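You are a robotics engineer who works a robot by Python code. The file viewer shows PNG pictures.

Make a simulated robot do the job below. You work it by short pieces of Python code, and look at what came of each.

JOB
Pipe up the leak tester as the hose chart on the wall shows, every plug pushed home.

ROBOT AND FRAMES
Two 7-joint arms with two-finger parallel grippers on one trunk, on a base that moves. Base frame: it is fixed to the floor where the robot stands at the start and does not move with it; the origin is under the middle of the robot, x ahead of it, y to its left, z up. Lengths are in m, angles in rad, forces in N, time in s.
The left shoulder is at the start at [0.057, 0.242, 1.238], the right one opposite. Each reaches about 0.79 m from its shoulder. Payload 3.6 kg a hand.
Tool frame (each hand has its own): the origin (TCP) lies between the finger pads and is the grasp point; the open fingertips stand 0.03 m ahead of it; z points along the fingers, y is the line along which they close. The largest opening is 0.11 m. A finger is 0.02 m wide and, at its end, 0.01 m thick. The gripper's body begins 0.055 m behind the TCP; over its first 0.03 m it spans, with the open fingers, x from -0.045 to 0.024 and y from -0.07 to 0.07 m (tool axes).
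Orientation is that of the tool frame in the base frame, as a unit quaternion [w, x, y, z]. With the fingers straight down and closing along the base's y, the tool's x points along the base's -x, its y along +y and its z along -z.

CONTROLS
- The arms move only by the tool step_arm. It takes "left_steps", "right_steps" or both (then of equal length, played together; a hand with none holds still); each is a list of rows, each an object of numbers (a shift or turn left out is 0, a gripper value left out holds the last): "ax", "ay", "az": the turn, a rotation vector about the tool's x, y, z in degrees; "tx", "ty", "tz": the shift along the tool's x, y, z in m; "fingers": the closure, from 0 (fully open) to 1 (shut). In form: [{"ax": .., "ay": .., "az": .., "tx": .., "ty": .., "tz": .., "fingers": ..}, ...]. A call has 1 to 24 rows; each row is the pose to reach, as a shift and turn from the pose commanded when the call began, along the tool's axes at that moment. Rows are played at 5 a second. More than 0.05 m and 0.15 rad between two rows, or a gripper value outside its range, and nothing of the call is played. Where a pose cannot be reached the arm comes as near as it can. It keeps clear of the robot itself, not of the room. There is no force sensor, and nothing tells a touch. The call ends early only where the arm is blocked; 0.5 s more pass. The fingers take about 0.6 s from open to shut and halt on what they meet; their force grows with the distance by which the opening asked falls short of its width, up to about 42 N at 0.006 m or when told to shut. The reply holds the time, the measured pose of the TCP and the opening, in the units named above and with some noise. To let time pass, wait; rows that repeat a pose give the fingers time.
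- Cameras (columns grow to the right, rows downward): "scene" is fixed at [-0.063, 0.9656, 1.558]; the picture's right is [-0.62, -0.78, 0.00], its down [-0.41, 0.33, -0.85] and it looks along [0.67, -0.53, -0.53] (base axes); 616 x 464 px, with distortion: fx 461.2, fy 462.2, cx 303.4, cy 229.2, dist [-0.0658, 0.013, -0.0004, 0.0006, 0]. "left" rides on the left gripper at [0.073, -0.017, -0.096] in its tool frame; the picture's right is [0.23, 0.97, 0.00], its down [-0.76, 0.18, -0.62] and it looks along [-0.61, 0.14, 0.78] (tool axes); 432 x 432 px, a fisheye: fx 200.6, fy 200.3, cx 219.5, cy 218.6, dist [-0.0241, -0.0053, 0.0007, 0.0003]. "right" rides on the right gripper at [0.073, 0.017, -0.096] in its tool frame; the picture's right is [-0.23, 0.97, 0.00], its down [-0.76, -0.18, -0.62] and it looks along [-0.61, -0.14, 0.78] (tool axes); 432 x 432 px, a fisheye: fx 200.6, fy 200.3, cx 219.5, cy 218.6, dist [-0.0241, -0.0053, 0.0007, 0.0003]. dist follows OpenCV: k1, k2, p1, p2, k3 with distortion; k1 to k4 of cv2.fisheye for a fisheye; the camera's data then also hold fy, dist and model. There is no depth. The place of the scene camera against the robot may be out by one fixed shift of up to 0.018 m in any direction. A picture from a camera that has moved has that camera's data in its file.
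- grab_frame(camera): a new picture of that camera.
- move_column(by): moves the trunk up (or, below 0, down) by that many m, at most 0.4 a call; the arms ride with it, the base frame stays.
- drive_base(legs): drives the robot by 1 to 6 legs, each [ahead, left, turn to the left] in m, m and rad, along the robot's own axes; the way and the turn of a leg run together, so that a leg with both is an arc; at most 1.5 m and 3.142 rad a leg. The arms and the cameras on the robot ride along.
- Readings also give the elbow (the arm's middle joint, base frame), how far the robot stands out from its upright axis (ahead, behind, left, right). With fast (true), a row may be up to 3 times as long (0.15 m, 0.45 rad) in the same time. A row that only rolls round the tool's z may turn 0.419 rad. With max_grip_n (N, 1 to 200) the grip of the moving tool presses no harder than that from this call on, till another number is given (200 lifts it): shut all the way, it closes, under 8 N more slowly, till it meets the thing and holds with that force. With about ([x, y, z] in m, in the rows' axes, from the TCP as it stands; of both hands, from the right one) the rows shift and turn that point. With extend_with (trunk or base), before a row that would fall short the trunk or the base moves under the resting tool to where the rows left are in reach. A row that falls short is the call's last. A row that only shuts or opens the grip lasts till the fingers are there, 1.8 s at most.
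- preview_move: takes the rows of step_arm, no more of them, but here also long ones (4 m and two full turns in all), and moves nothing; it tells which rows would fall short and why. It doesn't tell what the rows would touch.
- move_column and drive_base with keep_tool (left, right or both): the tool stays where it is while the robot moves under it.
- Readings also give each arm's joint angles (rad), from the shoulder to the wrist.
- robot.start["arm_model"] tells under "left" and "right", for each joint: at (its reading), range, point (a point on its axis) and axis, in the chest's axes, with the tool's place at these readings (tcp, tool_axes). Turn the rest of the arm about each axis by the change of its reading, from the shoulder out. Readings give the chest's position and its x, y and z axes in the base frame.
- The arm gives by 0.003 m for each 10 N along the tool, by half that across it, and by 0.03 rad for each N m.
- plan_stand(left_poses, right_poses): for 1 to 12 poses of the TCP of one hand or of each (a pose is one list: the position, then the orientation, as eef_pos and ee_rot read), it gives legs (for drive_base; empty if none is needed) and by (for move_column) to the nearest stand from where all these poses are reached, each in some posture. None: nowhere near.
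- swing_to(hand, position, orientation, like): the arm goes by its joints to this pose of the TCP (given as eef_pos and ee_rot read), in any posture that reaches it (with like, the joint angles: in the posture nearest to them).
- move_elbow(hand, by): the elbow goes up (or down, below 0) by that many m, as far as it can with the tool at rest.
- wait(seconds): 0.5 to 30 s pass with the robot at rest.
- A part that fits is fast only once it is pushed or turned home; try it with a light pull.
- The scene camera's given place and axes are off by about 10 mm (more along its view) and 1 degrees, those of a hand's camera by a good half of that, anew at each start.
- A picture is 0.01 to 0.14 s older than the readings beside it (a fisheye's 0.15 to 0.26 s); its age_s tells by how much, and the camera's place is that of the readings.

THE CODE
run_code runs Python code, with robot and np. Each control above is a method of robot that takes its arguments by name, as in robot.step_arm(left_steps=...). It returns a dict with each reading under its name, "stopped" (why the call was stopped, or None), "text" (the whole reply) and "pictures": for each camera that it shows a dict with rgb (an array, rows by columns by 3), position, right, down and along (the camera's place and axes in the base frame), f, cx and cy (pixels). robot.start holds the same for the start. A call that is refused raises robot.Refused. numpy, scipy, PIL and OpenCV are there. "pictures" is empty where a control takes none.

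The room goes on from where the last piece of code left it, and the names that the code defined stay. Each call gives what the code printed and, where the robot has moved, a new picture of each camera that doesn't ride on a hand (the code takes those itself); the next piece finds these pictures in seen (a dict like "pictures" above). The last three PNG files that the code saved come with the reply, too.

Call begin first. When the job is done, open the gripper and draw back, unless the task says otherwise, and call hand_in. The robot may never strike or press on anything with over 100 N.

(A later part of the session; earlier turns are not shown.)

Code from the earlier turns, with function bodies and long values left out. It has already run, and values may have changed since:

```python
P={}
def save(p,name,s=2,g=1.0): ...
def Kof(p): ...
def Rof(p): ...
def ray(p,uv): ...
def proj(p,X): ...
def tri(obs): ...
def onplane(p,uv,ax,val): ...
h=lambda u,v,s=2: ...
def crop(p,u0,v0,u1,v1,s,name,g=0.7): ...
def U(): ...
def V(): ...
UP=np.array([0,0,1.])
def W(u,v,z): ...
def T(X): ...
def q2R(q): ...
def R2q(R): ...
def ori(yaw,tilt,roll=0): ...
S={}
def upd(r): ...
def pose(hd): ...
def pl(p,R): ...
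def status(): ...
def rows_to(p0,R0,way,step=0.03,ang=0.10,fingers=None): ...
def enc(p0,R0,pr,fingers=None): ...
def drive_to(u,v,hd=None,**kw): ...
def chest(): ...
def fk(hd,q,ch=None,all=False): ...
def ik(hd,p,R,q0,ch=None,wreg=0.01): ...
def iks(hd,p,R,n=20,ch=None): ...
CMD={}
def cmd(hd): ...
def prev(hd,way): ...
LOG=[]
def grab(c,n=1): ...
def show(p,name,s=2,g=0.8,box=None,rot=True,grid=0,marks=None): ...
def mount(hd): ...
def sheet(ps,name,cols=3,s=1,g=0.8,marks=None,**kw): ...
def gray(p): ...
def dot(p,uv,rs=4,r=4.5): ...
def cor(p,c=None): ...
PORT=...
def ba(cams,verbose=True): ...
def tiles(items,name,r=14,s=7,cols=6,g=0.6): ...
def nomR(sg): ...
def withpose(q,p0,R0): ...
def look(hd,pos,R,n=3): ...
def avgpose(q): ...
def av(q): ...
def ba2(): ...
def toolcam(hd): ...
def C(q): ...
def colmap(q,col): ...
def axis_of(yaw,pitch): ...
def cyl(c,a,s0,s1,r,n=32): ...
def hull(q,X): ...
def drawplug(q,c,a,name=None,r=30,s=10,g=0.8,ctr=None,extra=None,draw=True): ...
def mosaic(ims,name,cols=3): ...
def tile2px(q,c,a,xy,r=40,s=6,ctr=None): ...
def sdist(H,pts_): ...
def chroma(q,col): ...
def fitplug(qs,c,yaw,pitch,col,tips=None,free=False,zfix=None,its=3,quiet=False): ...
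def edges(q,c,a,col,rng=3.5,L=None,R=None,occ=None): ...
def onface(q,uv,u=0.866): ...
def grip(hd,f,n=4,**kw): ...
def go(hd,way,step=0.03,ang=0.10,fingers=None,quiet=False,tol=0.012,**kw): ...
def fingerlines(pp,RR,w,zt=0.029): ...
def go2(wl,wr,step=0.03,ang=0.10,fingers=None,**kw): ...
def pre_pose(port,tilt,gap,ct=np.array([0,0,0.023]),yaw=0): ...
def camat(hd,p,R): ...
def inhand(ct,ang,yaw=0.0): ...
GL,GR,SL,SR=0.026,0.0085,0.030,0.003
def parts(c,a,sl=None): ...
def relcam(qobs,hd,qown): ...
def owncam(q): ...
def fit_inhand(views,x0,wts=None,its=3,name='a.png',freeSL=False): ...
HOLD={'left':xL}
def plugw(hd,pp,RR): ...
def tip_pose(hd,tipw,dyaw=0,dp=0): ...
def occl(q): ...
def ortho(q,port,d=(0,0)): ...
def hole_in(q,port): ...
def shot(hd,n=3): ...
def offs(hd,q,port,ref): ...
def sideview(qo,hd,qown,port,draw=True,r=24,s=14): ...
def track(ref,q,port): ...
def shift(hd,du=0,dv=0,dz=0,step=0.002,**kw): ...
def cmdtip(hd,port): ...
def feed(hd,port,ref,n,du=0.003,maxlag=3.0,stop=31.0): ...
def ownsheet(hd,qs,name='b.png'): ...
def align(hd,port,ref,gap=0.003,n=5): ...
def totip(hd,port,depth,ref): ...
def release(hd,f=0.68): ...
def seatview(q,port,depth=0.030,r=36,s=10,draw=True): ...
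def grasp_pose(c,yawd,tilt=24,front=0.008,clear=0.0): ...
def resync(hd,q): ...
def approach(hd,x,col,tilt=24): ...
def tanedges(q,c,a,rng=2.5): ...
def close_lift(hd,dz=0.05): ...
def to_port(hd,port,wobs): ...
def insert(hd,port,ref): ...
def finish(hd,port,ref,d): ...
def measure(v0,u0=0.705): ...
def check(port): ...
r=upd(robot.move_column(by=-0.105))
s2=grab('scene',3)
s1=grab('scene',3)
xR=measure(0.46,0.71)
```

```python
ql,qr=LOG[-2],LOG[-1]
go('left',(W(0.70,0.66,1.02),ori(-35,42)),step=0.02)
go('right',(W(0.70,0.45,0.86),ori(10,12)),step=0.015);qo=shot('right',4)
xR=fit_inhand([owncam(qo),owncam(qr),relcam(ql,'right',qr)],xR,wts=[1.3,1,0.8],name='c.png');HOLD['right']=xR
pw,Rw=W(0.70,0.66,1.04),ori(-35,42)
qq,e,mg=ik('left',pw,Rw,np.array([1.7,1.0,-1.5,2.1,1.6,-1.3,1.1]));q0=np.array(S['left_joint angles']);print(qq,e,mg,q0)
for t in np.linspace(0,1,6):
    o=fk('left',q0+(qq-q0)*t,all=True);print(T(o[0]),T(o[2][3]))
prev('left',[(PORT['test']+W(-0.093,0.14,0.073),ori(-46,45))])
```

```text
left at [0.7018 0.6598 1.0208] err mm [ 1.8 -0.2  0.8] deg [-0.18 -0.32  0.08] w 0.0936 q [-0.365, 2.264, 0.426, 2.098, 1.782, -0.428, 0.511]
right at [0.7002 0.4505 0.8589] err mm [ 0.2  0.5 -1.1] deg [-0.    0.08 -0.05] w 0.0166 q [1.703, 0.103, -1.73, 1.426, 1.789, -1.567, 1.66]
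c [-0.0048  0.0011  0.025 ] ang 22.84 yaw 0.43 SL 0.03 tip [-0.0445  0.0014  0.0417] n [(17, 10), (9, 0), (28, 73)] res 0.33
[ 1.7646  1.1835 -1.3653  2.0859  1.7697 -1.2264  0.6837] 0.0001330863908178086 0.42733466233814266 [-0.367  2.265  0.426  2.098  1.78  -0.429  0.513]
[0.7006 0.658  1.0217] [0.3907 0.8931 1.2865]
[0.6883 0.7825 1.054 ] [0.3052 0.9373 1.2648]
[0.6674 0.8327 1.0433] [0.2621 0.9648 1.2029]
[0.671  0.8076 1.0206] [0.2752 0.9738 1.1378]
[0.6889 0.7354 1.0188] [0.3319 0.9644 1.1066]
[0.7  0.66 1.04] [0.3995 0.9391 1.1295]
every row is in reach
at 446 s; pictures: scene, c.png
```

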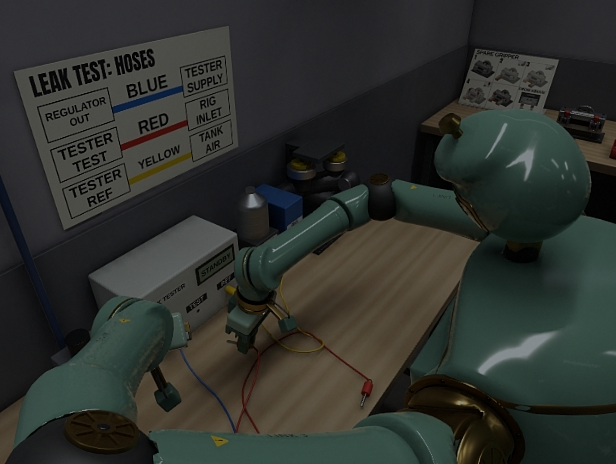

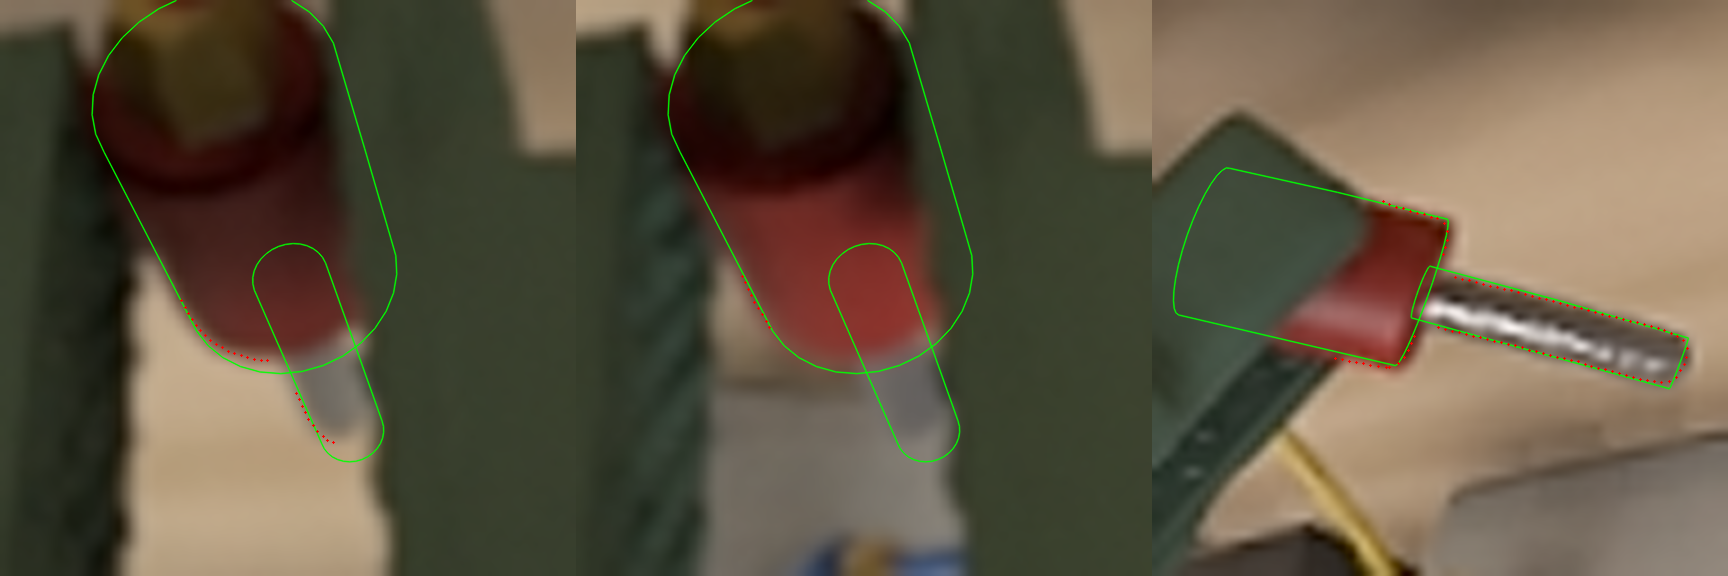

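```python
go('left',(W(0.68,0.64,1.09),ori(-35,42)),step=0.02)
pw,Rw=W(0.68,0.62,1.09),ori(-35,42)
qq,e,mg=ik('left',pw,Rw,np.array([1.9,1.1,-1.5,2.1,1.7,-1.3,0.9]));q0=np.array(S['left_joint angles']);print(qq,e,mg,q0)
path=[T(fk('left',q0+(qq-q0)*t)[0]) for t in np.linspace(0,1,8)];print(np.array(path))
assert min(p_[2] for p_ in path)>1.04 and max(p_[1] for p_ in path)<0.88
r=upd(robot.swing_to(hand='left',position=[float(v) for v in pw],orientation=R2q(Rw),like=[float(v) for v in qq]));print(r['stopped']);CMD.pop('left',None)
xR=measure(0.45,0.71)
```

```text
left at [0.6804 0.6387 1.0905] err mm [ 0.4 -1.3  0.5] deg [ 0.06 -0.32  0.16] w 0.0936 q [-0.192, 2.276, 0.496, 2.135, 2.042, -0.607, 0.494]
[ 1.9846  1.1001 -1.441   2.14    1.8597 -1.3297  0.8801] 3.8684805002853755e-05 0.3732386006970545 [-0.192  2.276  0.496  2.135  2.042 -0.607  0.494]
[[0.6793 0.6379 1.0919]
 [0.6727 0.7326 1.1147]
 [0.6574 0.7892 1.1118]
 [0.6515 0.8021 1.0933]
 [0.6584 0.7763 1.0761]
 [0.6702 0.7251 1.0708]
 [0.6779 0.6669 1.0771]
 [0.68   0.62   1.09  ]]
None
every row is in reach
every row is in reach
right at [0.7101 0.4506 0.8639] err mm [ 0.1  0.6 -1.1] deg [ 0.27 -0.09 -0.24] w 0.0166 q [1.614, 0.241, -1.67, 1.587, 1.463, -1.332, 1.223]
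left at [0.7412 0.5752 0.9223] err mm [1.2 0.2 0.3] deg [ 0.21 -0.22 -0.03] w 0.0936 q [1.422, 0.934, -1.415, 1.965, 1.141, -0.859, 0.77]
c [-0.0055  0.0002  0.0275] ang 24.7 yaw 0.01 SL 0.03 tip [-0.0446  0.0002  0.0455] n [(17, 16), (7, 0), (30, 71)] res 0.23
0.0166
at 456 s; pictures: scene, c.png
```

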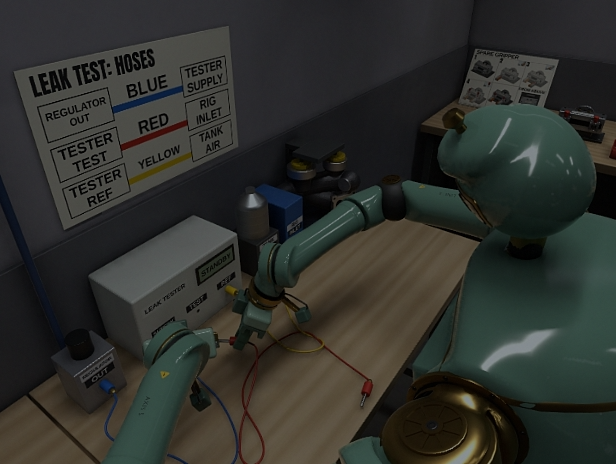

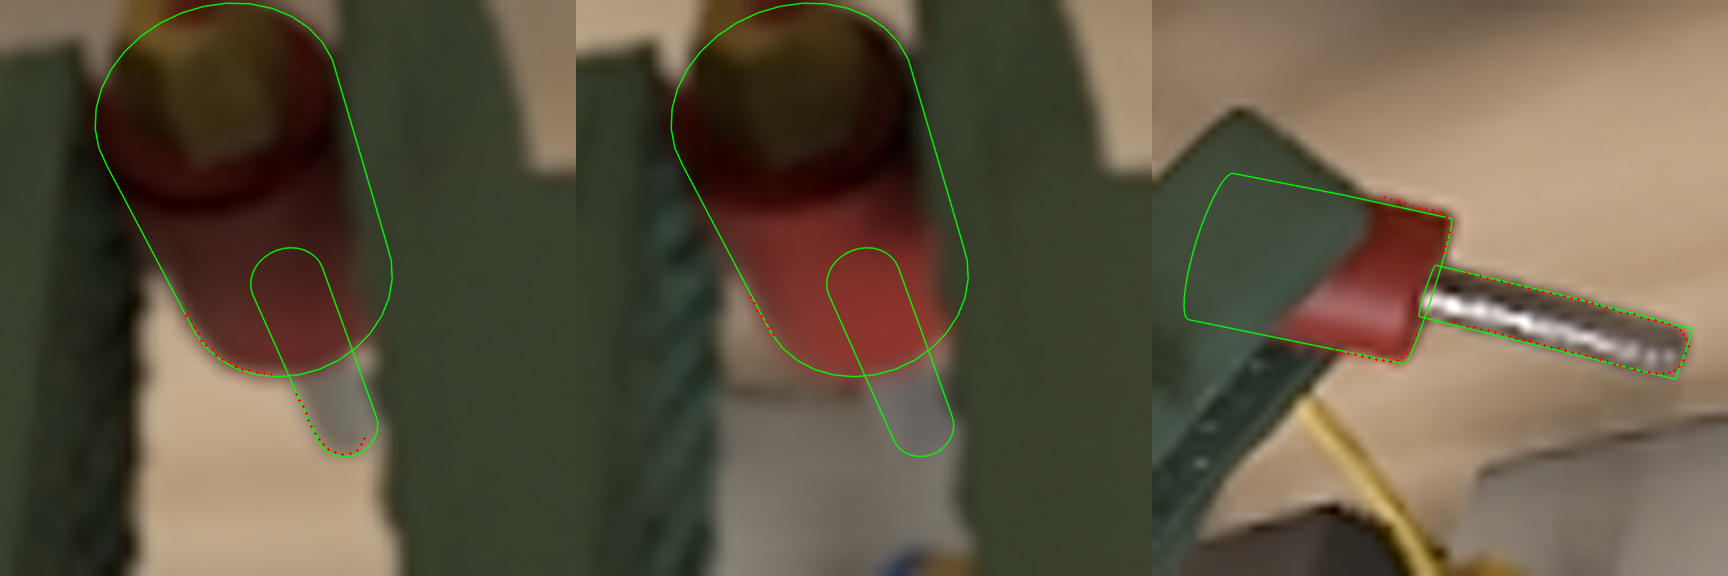

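```python
xR=np.array([-0.0046,0.0006,0.0259,np.radians(25.2),np.radians(-0.4),SL]);HOLD['right']=xR
c,a=inhand(xR[:3],xR[3],xR[4]);drawplug(owncam(qo),c,a,'c.png',r=32,s=9)
ref=to_port('right','test',(PORT['test']+W(-0.093,0.14,0.075),ori(-46,45)))
```

```text
every row is in reach
every row is in reach
right at [0.7954 0.4433 0.849 ] err mm [ 0.7  1.4 -2.6] deg [-0.04 -0.14 -0.11] w 0.0166 q [1.599, 0.016, -1.674, 1.1, 1.461, -1.44, 1.616]
[ 0.      0.0005 -0.0009] 0.862425578831312
  tip-hole mm [-3.9  -0.28 -1.29] axis deg [-0.07  0.03] | hole-map [ 0.   -0.78 -0.22] n 1003 e 0.12
cmd [-4.37  0.23  1.03]  tip-hole mm [-2.72 -0.04 -0.16] axis deg [0.03 0.07] | hole-map [ 0.   -0.41 -0.3 ] n 1127 e 0.16
at 463 s; pictures: scene, c.png, a.png, b.png
```

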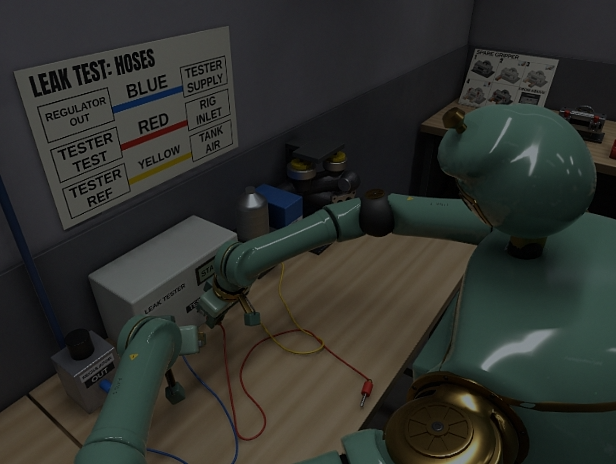

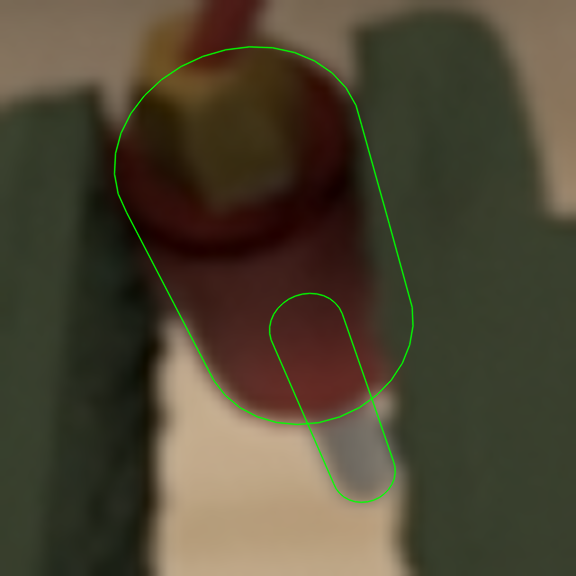

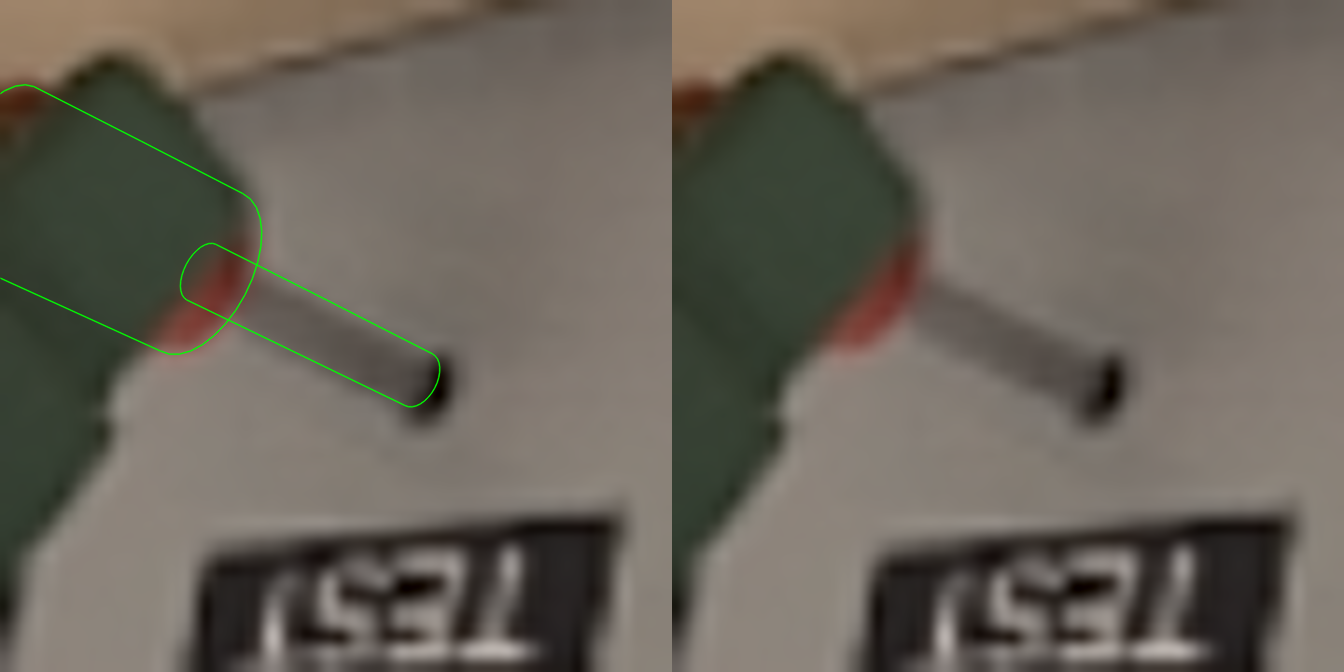

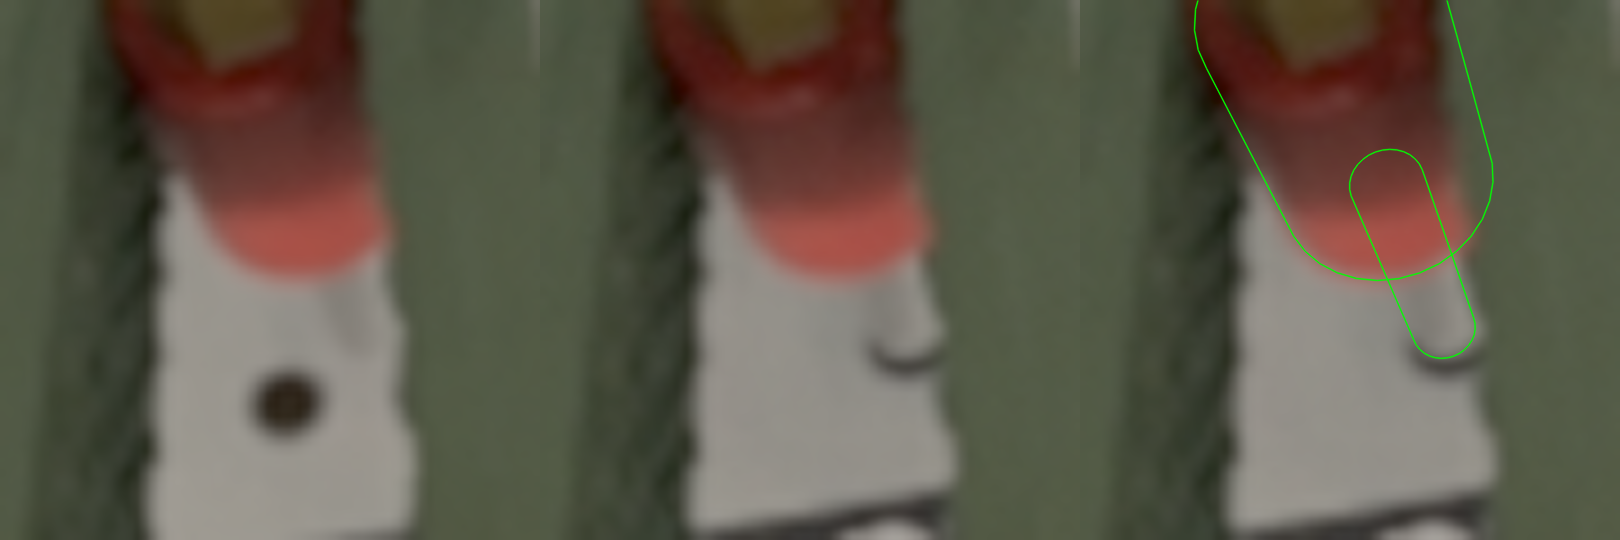

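```python
d=insert('right','test',ref);print(d,S['right_joint angles'])
```

```text
cmd [-1.37  0.23  1.03] w 0.0166  tip-hole mm [-0.33  0.    0.16] axis deg [0.01 0.08] | hole-map [ 0.   -0.39 -0.18] n 1177 e 0.18
cmd [1.63 0.23 1.03] w 0.0166  tip-hole mm [ 2.62  0.09 -0.15] axis deg [-0.06  0.05] | hole-map [ 0.   -0.32 -0.02] n 1254 e 0.21
cmd [4.63 0.23 1.03] w 0.0166  tip-hole mm [ 5.34  0.15 -0.01] axis deg [-0.11  0.14] | hole-map [ 0.   -0.54  0.6 ] n 1248 e 0.15
cmd [7.63 0.23 1.03] w 0.0166  tip-hole mm [ 9.13 -0.25 -0.46] axis deg [-0.09 -0.  ] | hole-map [0.   0.07 0.12] n 1315 e 0.21
cmd [10.63  0.23  1.03] w 0.0166  tip-hole mm [10.68 -0.11 -0.46] axis deg [-0.11 -0.06] | hole-map [ 0.   -0.57  0.84] n 1241 e 0.16
cmd [13.63  0.23  1.03] w 0.0166  tip-hole mm [12.67  0.04 -0.18] axis deg [-0.21 -0.16] | hole-map [ 0.   -0.11 -0.39] n 1375 e 0.18
cmd [16.63  0.23  1.03] w 0.0166  tip-hole mm [15.74  0.   -0.14] axis deg [ 0.05 -0.15] | hole-map [-0.    0.62 -0.65] n 1483 e 0.16
right w 0.0163 None
cmd [19.13  0.23  1.03] w 0.0163  tip-hole mm [17.47 -0.1  -0.38] axis deg [-0.16 -0.42] | hole-map [ 0.   -0.48  0.36] n 1283 e 0.19
cmd [21.63  0.23  1.03] w 0.0163  tip-hole mm [18.58 -0.14 -0.33] axis deg [-0.29 -0.61] | hole-map [ 0.   -0.86 -0.99] n 1254 e 0.2
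cmd [24.13  0.23  1.03] w 0.0163  tip-hole mm [21.97 -0.18 -0.51] axis deg [-0.15 -0.63] | hole-map [ 0.   -0.42 -0.41] n 1300 e 0.22
cmd [26.63  0.23  1.03] w 0.0163  tip-hole mm [24.69  0.05 -0.14] axis deg [-0.26 -0.56] | hole-map [ 0.   -0.9   0.12] n 1221 e 0.2
cmd [29.13  0.23  1.03] w 0.0163  tip-hole mm [27.67 -0.01 -0.24] axis deg [-0.29 -0.57] | hole-map [-0.    0.67  0.54] n 1099 e 0.19
cmd [31.63  0.23  1.03] w 0.0163  tip-hole mm [29.41 -0.02 -0.4 ] axis deg [-0.23 -0.78] | hole-map [ 0.   -0.55  0.24] n 1040 e 0.2
cmd [34.13  0.23  1.03] w 0.0163  tip-hole mm [28.84  0.11 -0.18] axis deg [-0.38 -1.09] | hole-map [ 0.   -0.45  0.48] n 996 e 0.18
cmd [36.63  0.23  1.03] w 0.0163  tip-hole mm [29.75 -0.1  -0.58] axis deg [-0.46 -1.34] | hole-map [ 0.   -0.25  0.16] n 1008 e 0.19
cmd [39.13  0.23  1.03] w 0.0163  tip-hole mm [29.92 -0.04 -0.73] axis deg [-0.37 -1.58] | hole-map [-0.    0.44  0.22] n 999 e 0.21
0.02991688143441205 [1.576, -0.117, -1.597, 0.71, 1.506, -1.379, 1.318]
at 482 s; pictures: scene, b.png
```

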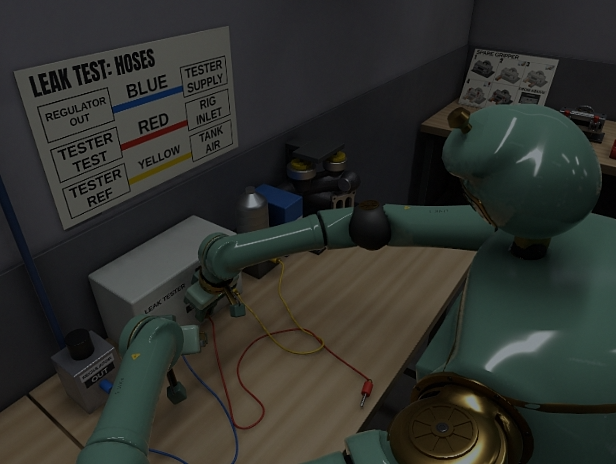

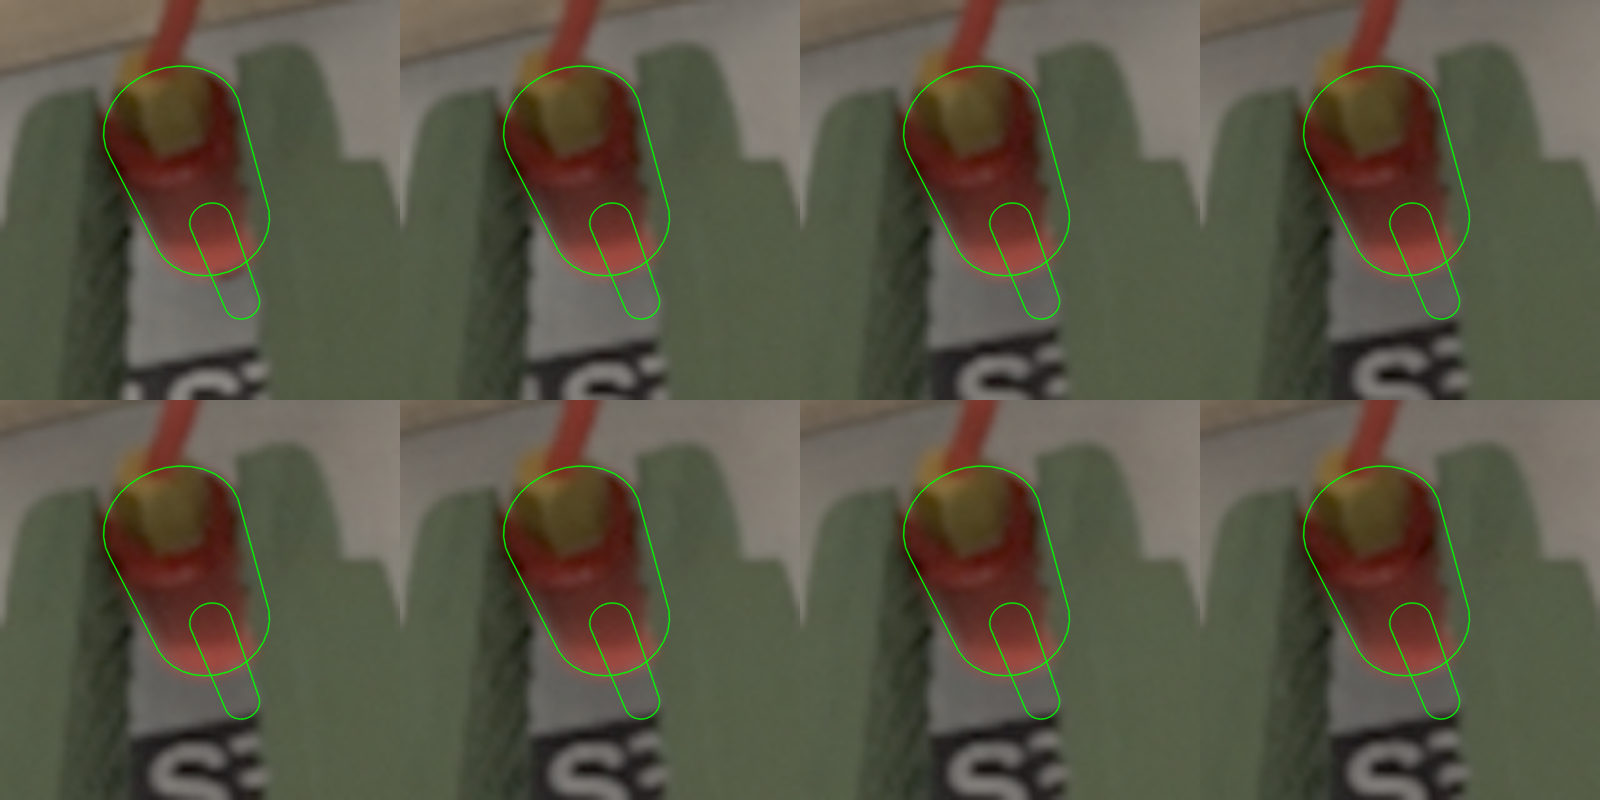

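```python
finish('right','test',ref,0.0283)
go('right',(W(0.69,0.25,0.98),ori(20,30)),step=0.02)
q=check('test')
go('left',[(W(0.72,0.52,0.96),ori(-55,30)),(W(0.66,0.62,1.0),ori(-35,30))],step=0.025)
go('right',(W(0.63,0.29,0.90),ori(40,5)),fingers=0.0);qa=shot('right',4);show(qa,'r.png',2.4,0.7,grid=20)
```

```text
cmd [29.1   0.23  1.03]  tip-hole mm [28.2   0.37  0.12] axis deg [-0.16 -0.7 ] | hole-map [ 0.   -1.02 -0.76] n 1133 e 0.2
cmd [26.3   0.23  1.03]  tip-hole mm [29.23  0.17 -0.12] axis deg [-0.03 -0.1 ] | hole-map [ 0.   -0.91 -0.19] n 1101 e 0.22
cmd [28.6   0.23  1.03]  tip-hole mm [29.16  0.09 -0.15] axis deg [-0.13 -0.23] | hole-map [ 0.   -0.95 -0.22] n 1072 e 0.22
right w 0.0354 None
right at [0.6911 0.2502 0.9786] err mm [ 1.1  0.2 -1.4] deg [ 0.23 -0.03 -0.16] w 0.0354 q [1.799, 0.878, -1.557, 2.094, 1.625, -1.492, 1.365]
every row is in reach
left at [0.7849 0.4942 0.8967] err mm [ 0.  -0.4  1.6] deg [ 0.   -0.1  -0.15] w 0.0765 q [1.567, 0.531, -1.497, 1.4, 1.885, -1.082, -0.045]
left at [0.658  0.6205 0.9998] err mm [-2.   0.5 -0.2] deg [-0.08 -0.16  0.09] w 0.0765 q [1.936, 1.066, -1.635, 2.182, 1.782, -1.337, 0.939]
right at [0.63   0.2905 0.8972] err mm [ 0.   0.5 -2.8] deg [ 0.03  0.06 -0.15] w 0.1101 q [1.754, 0.654, -1.686, 1.967, 1.96, -1.663, 1.127]
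at 499 s; pictures: scene, a.png, r.png
```

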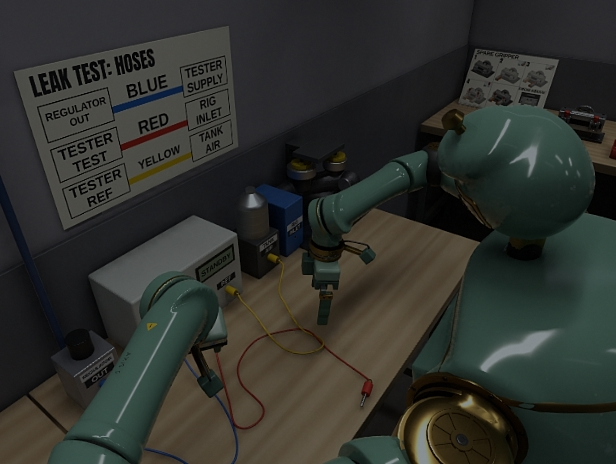

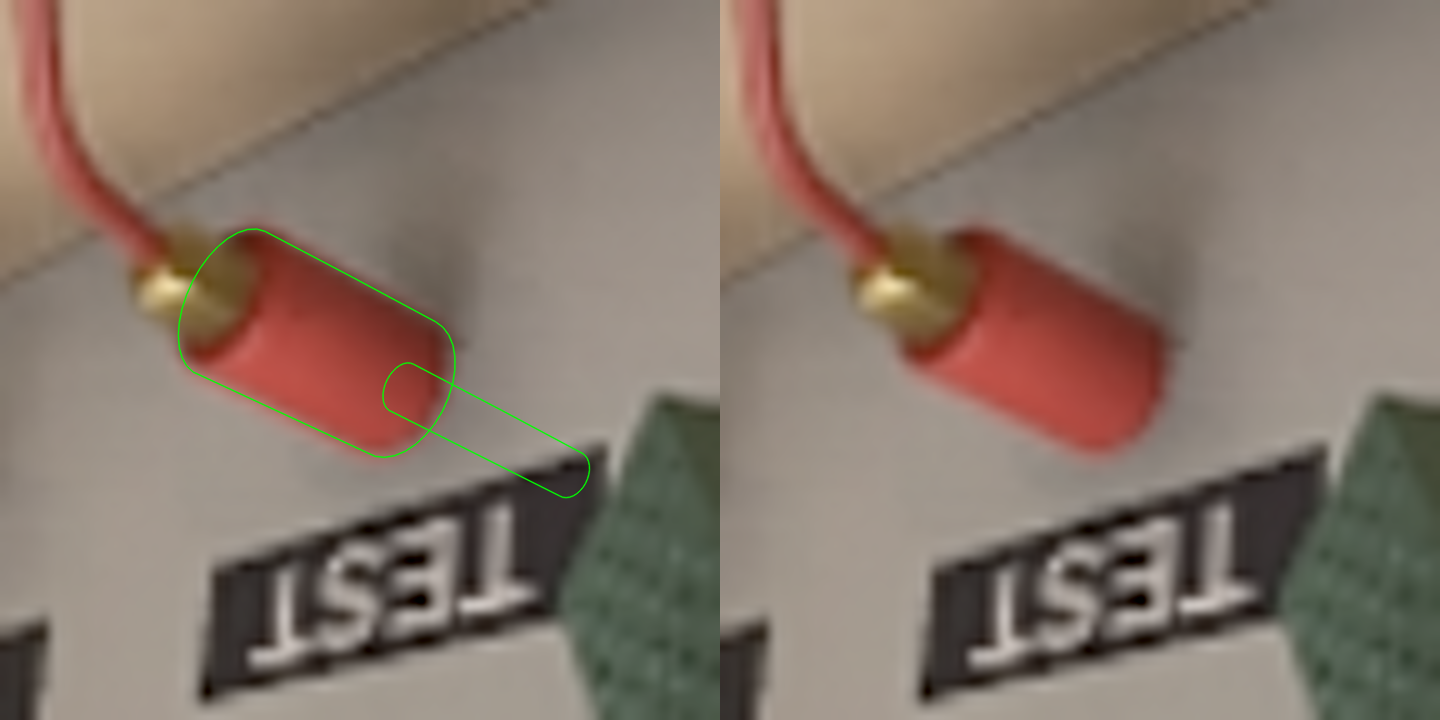

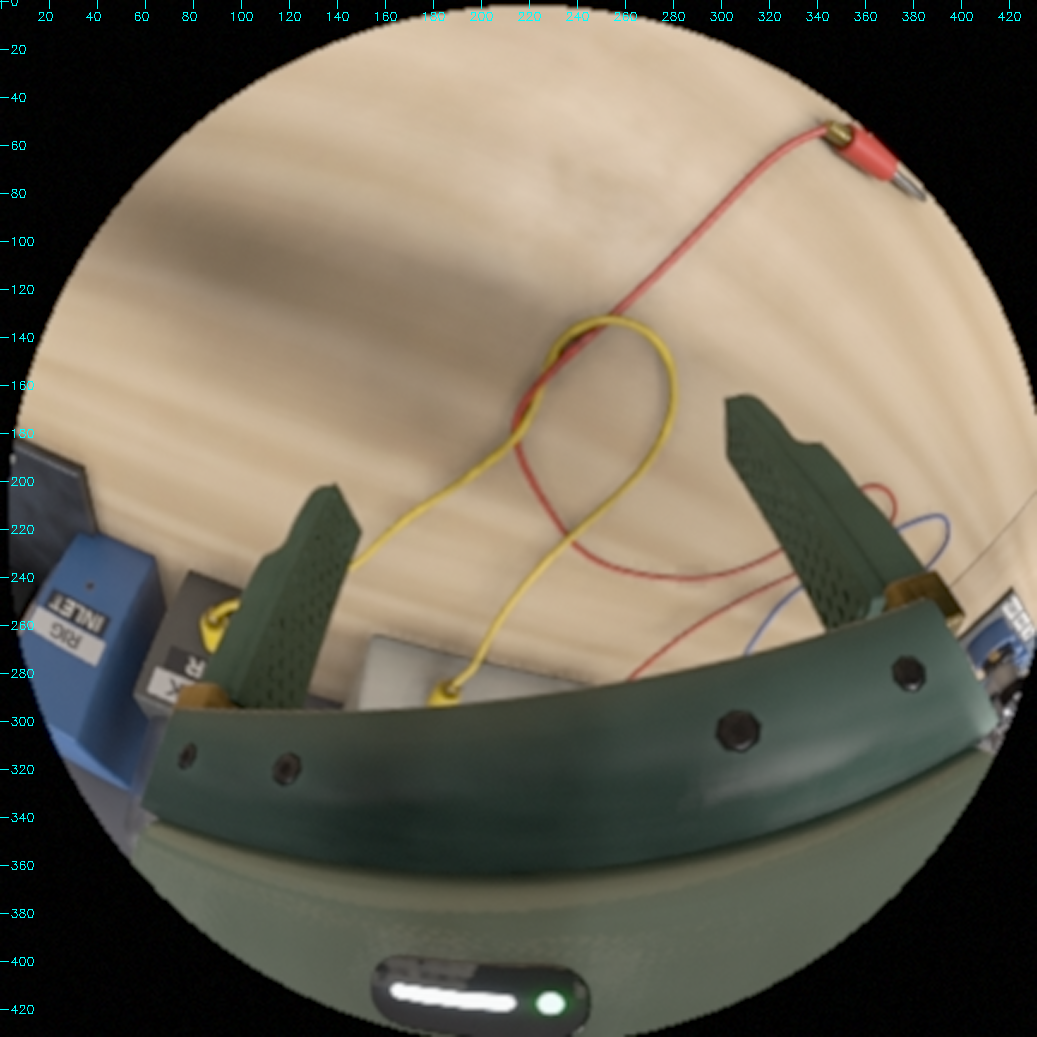

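```python
cq=C(qa);c=onplane(cq,(362,65),2,0.7906);tp=onplane(cq,(384,81),2,0.7906);dd=T(tp-c);yw=np.arctan2(dd[1],dd[0]);print(T(c),np.degrees(yw))
go('right',(W(0.63,0.29,0.97),ori(60,18)),fingers=0.7)
drive_to(0.07,0.36);CMD.clear()
gp,gR=grasp_pose(c,np.degrees(yw))
way=[(gp+0.12*UP,gR),(gp+0.055*UP,gR)]
r=prev('right',way+[(gp,gR)]);assert 'every row' in r['text']
go('right',way,fingers=0.7,step=0.02);q=shot('right',4);resync('right',q);status()
x=fitplug([C(q)],c,yw,0,'r',zfix=0.7906,its=5)
drawplug(C(q),x[:3],axis_of(x[3],0),'a.png',r=40,s=8);show(q,'r.png',2,0.7)
```

```text
[0.4651 0.3732 0.7906] 106.96282802314998
right at [0.6313 0.2914 0.9683] err mm [ 1.3  1.4 -1.7] deg [ 0.14  0.27 -0.03] w 0.0335 q [1.763, 0.803, -1.492, 2.077, 2.0, -1.587, 0.703]
every row is in reach
right at [0.4692 0.3603 0.8662] err mm [ 0.5 -0.8 -0.4] deg [ 0.03  0.29 -0.22] w 0.0335 q [1.428, 0.456, -1.484, 1.967, 1.843, -1.468, 0.026]
left T [0.5705 0.5543 0.9999] z [ 0.4118 -0.2881 -0.8645] x [-0.7067  0.4981 -0.5026] w 0.0765 q [1.937, 1.065, -1.635, 2.178, 1.787, -1.34, 0.935] elb [0.3384 0.8532 1.1557]
right T [0.4692 0.3601 0.8665] z [-0.1176  0.3888 -0.9138] x [ 0.2622 -0.8754 -0.4062] w 0.0335 q [1.428, 0.456, -1.484, 1.969, 1.841, -1.468, 0.028] elb [0.4371 0.001  1.0333]
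base [0.0722 0.3537] 0.292 chest [0.1445 0.3535 1.1335] [-0.246, 0.517] [0.545, 0.327, 0.564, 0.411] t 504.8
c [0.4652 0.3702 0.7906] yaw 104.2 pitch -0.0 L,R,SL [0.026  0.0084 0.03  ] n [80] res 0.16279118538440196
at 505 s; pictures: scene, a.png, r.png
```

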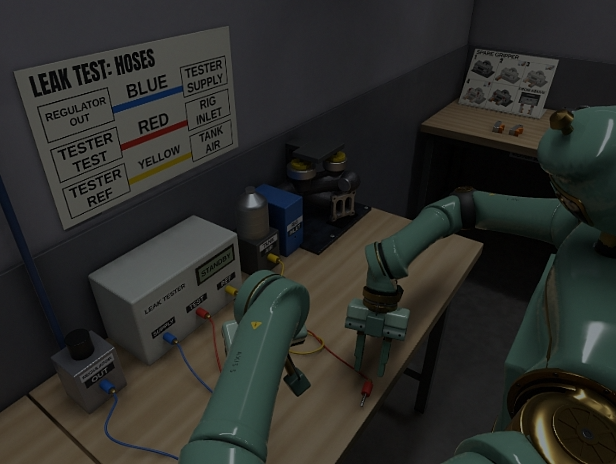

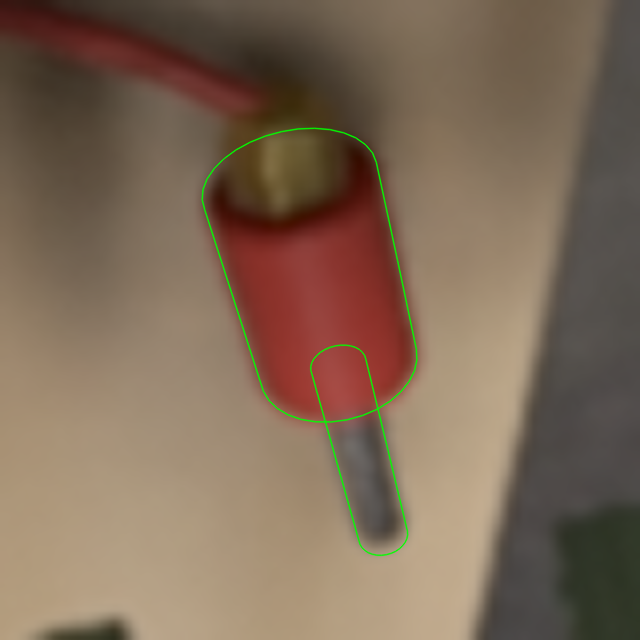

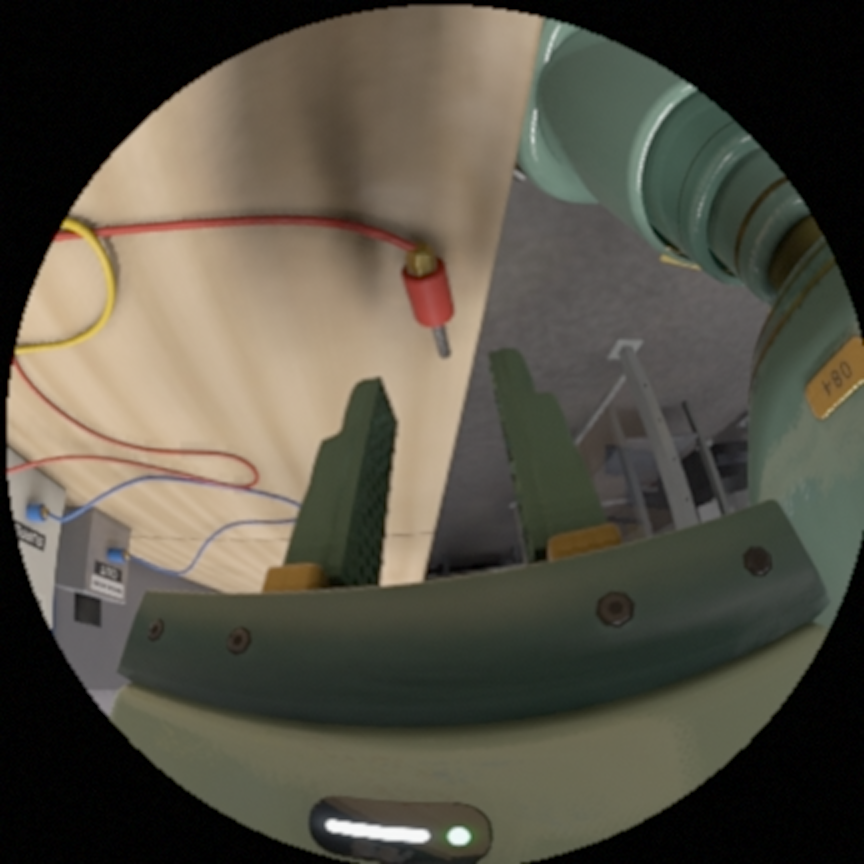

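```python
x=approach('right',x,'r')
```

```text
c [0.4659 0.3698 0.7906] yaw 103.9 pitch -0.0 L,R,SL [0.026  0.0085 0.03  ] n [86] res 0.1899517927738882
right at [0.4675 0.3589 0.8153] err mm [-1.3  1.3 -0.3] deg [-0.13  0.23 -0.07] w 0.0335 q [1.318, 0.457, -1.518, 1.923, 1.693, -1.396, 0.007]
c [0.4644 0.3682 0.7906] yaw 104.0 pitch -0.0 L,R,SL [0.026  0.0084 0.03  ] n [91] res 0.17025211139795893
right at [0.4673 0.3563 0.8111] err mm [-1.5  0.9 -0.9] deg [-0.13  0.23 -0.07] w 0.0333 q [1.309, 0.463, -1.52, 1.92, 1.686, -1.389, -0.003]
c [0.4646 0.3687 0.7906] yaw 103.6 pitch -0.0 L,R,SL [0.026  0.0085 0.03  ] n [87] res 0.1449241802232623
tcp [0.4681 0.3556 0.8117] want [0.4675 0.3561 0.8116] plug in tool [-0.0038  0.0002  0.0248]
at 509 s; pictures: scene, r.png
```

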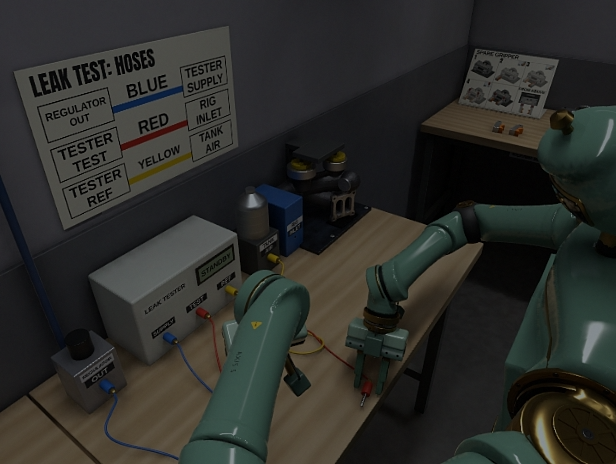

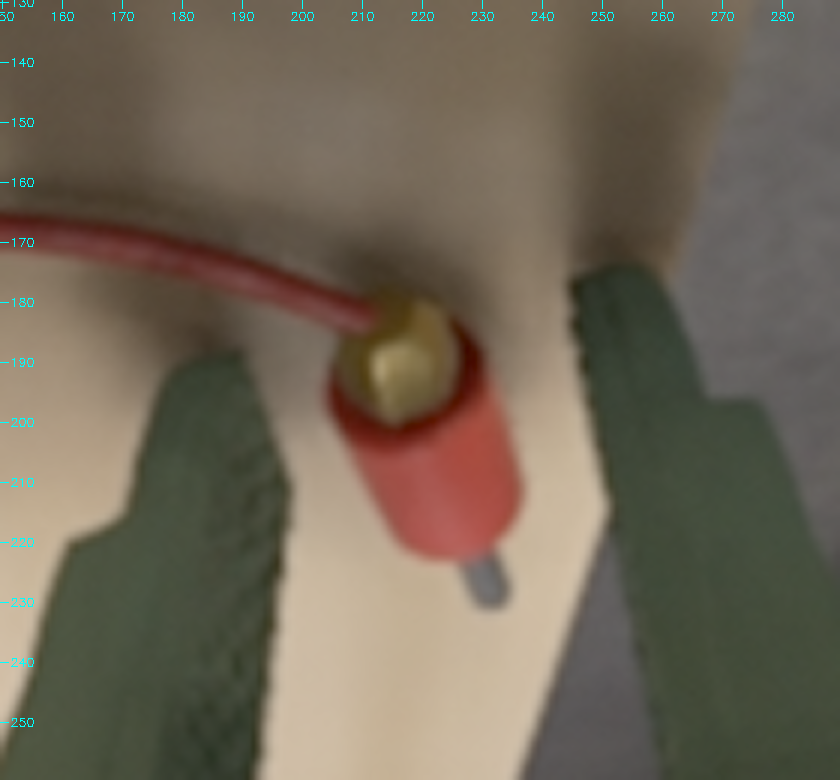

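```python
qo=close_lift('right',0.04)
way=[(W(0.52,0.32,0.91),ori(95,24)),(W(0.58,0.27,0.96),ori(70,24)),(W(0.60,0.24,0.96),ori(25,24))]
r=prev('right',way);assert 'every row' in r['text']
go('right',way,step=0.012,ang=0.06);s1=grab('scene',3)
way=[(W(0.64,0.16,0.92),ori(5,24))]
go('right',way,step=0.012,ang=0.06);s2=grab('scene',3);qr=shot('right',2);ql=grab('left',2)
mosaic([show(z,None,3.5,0.6,box=(170,200,410,430)) for z in(s1,s2)],'s.png',2)
mosaic([show(z,None,2,0.7,grid=20) for z in(ql,qr)],'l.png',2)
```

```text
right w 0.0166 None
every row is in reach
right at [0.5992 0.2412 0.9578] err mm [-0.8  1.2 -2.2] deg [-0.38  0.36  0.04] w 0.0166 q [1.782, 0.675, -1.569, 1.976, 1.721, -1.566, 1.365]
right at [0.64   0.1609 0.9187] err mm [-0.   0.9 -1.3] deg [-0.05  0.15  0.23] w 0.0166 q [1.712, 0.78, -1.607, 1.868, 1.597, -1.538, 1.51]
at 523 s; pictures: scene, s.png, l.png
```

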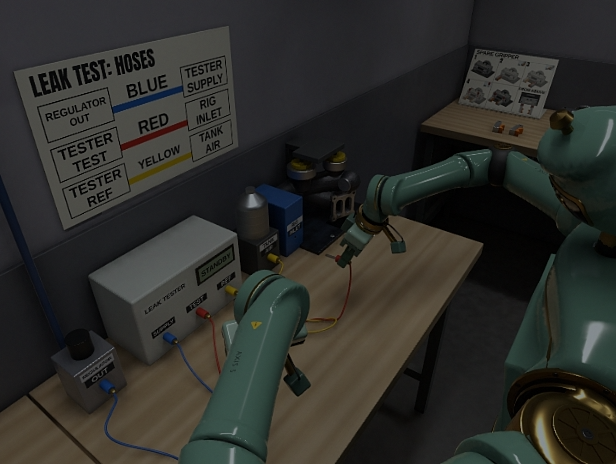

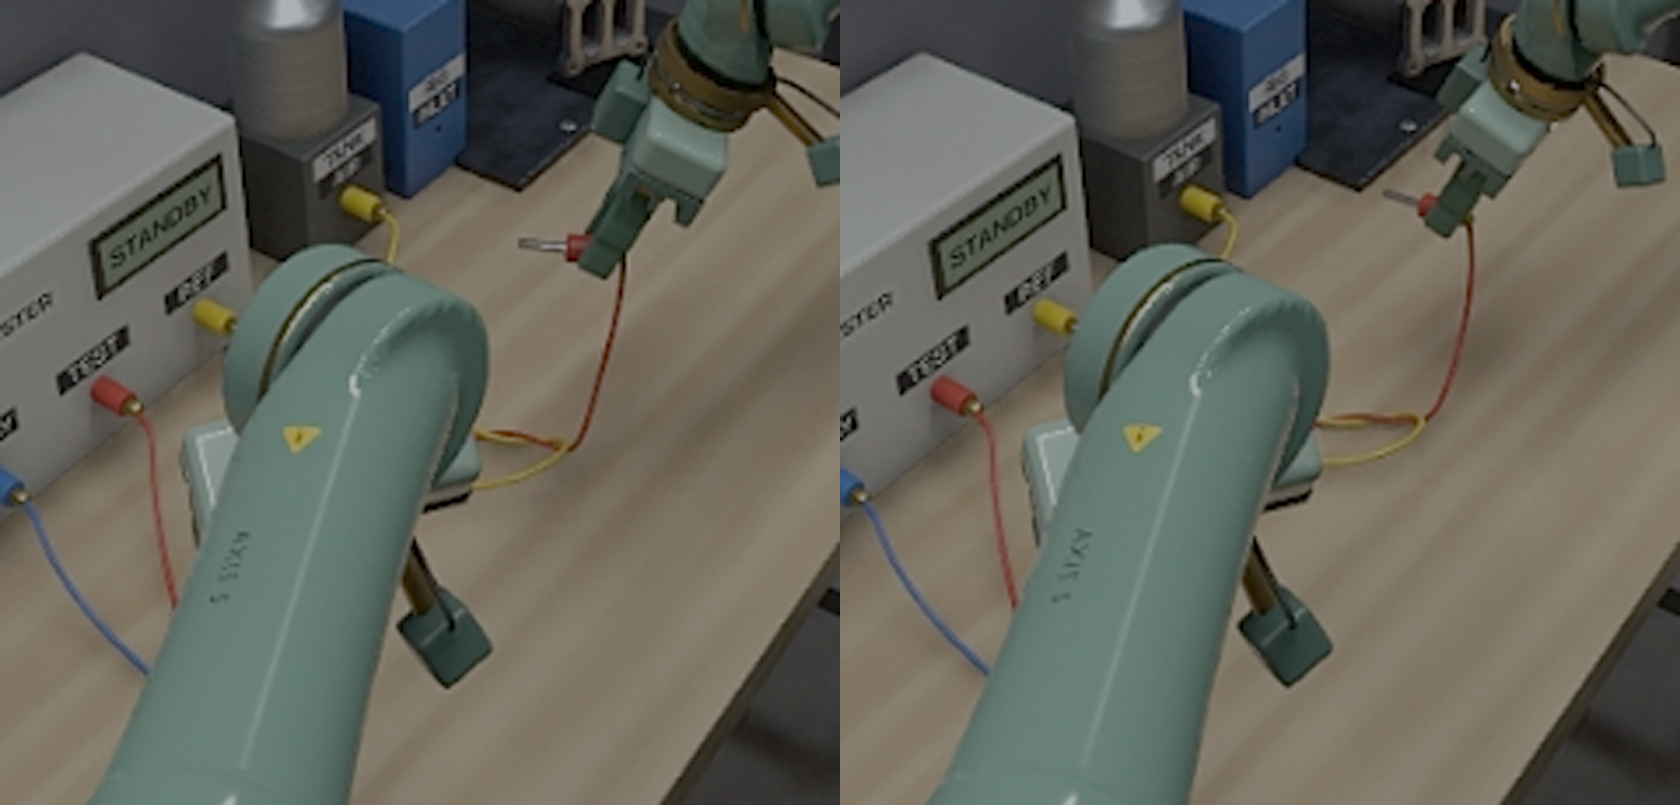

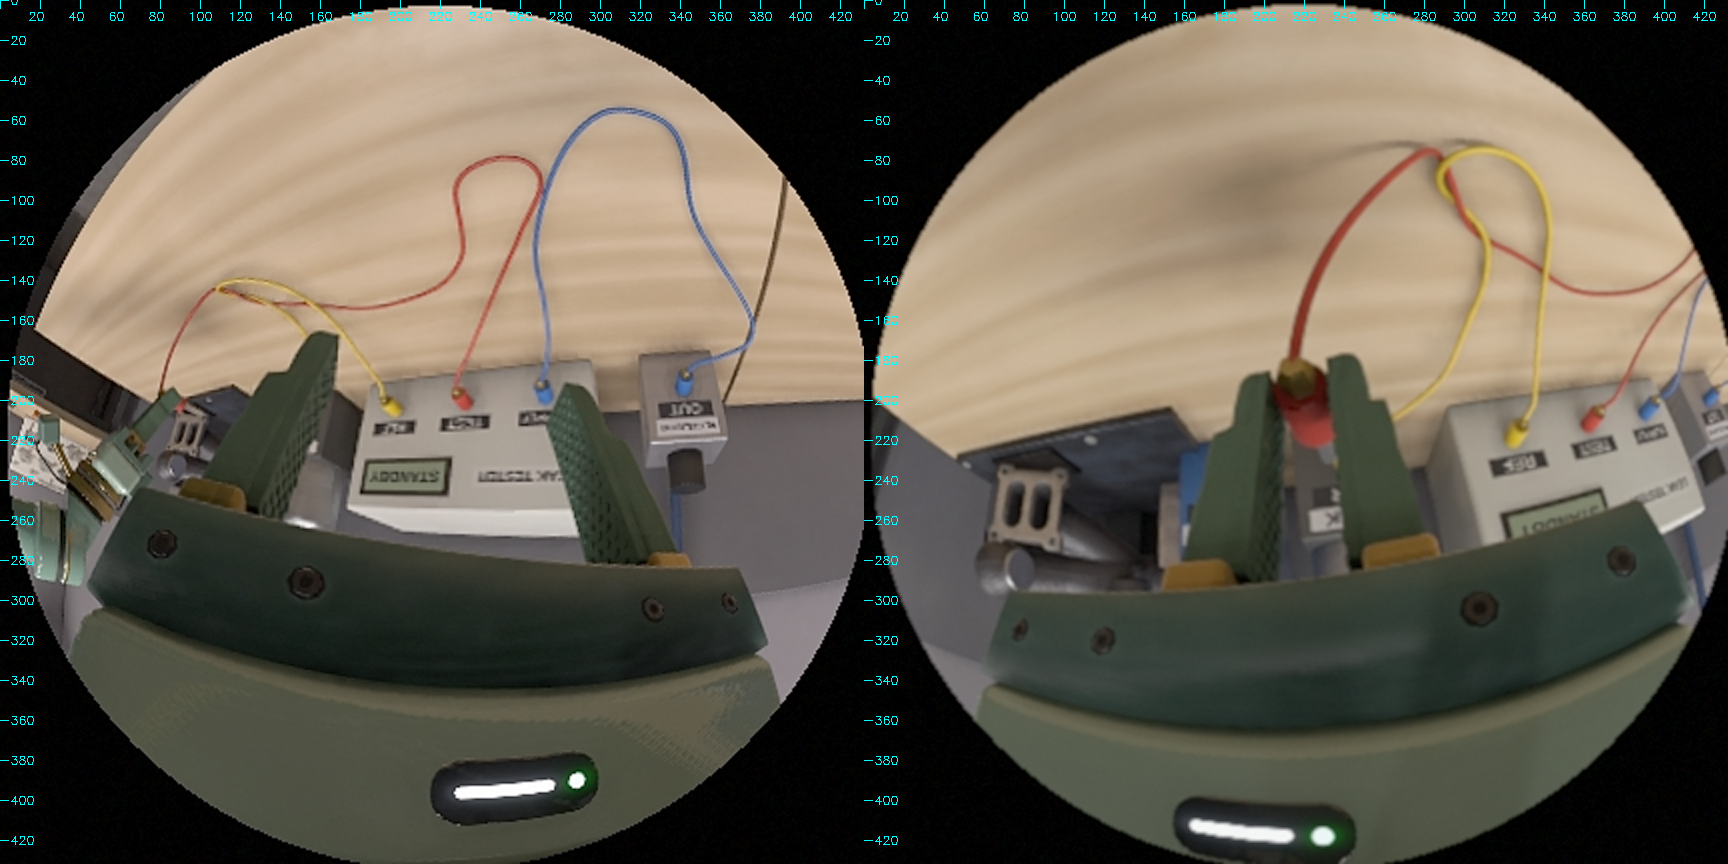

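```python
go2((W(0.57,0.58,1.02),ori(-30,32)),(W(0.61,0.16,0.89),ori(0,24)),step=0.015)
drive_to(0.12,0.27);CMD.clear();s1=grab('scene',3)
drive_to(0.16,0.20);CMD.clear();s2=grab('scene',3);status();qr=shot('right',2);ql=grab('left',2)
mosaic([show(z,None,2,0.7,grid=20) for z in(ql,qr)],'l.png',2)
```

```text
go2 ok 0.0765 0.0166 523.6
left T [0.6564 0.4317 1.0204] z [ 0.4606 -0.2618 -0.8481] x [-0.7335  0.4257 -0.5298] w 0.0765 q [1.974, 1.141, -1.616, 2.199, 1.806, -1.372, 0.979] elb [0.4029 0.7174 1.1591]
right T [0.6978 0.0122 0.8904] z [ 0.4046 -0.0058 -0.9145] x [-0.9145 -0.0015 -0.4046] w 0.0166 q [1.667, 0.799, -1.656, 1.976, 1.499, -1.564, 1.724] elb [ 0.4871 -0.242   1.1013]
base [0.1578 0.2087] 0.288 chest [0.2303 0.2058 1.1331] [-0.246, 0.517] [0.56, 0.313, 0.579, 0.508] t 526.7
at 527 s; pictures: scene, l.png
```

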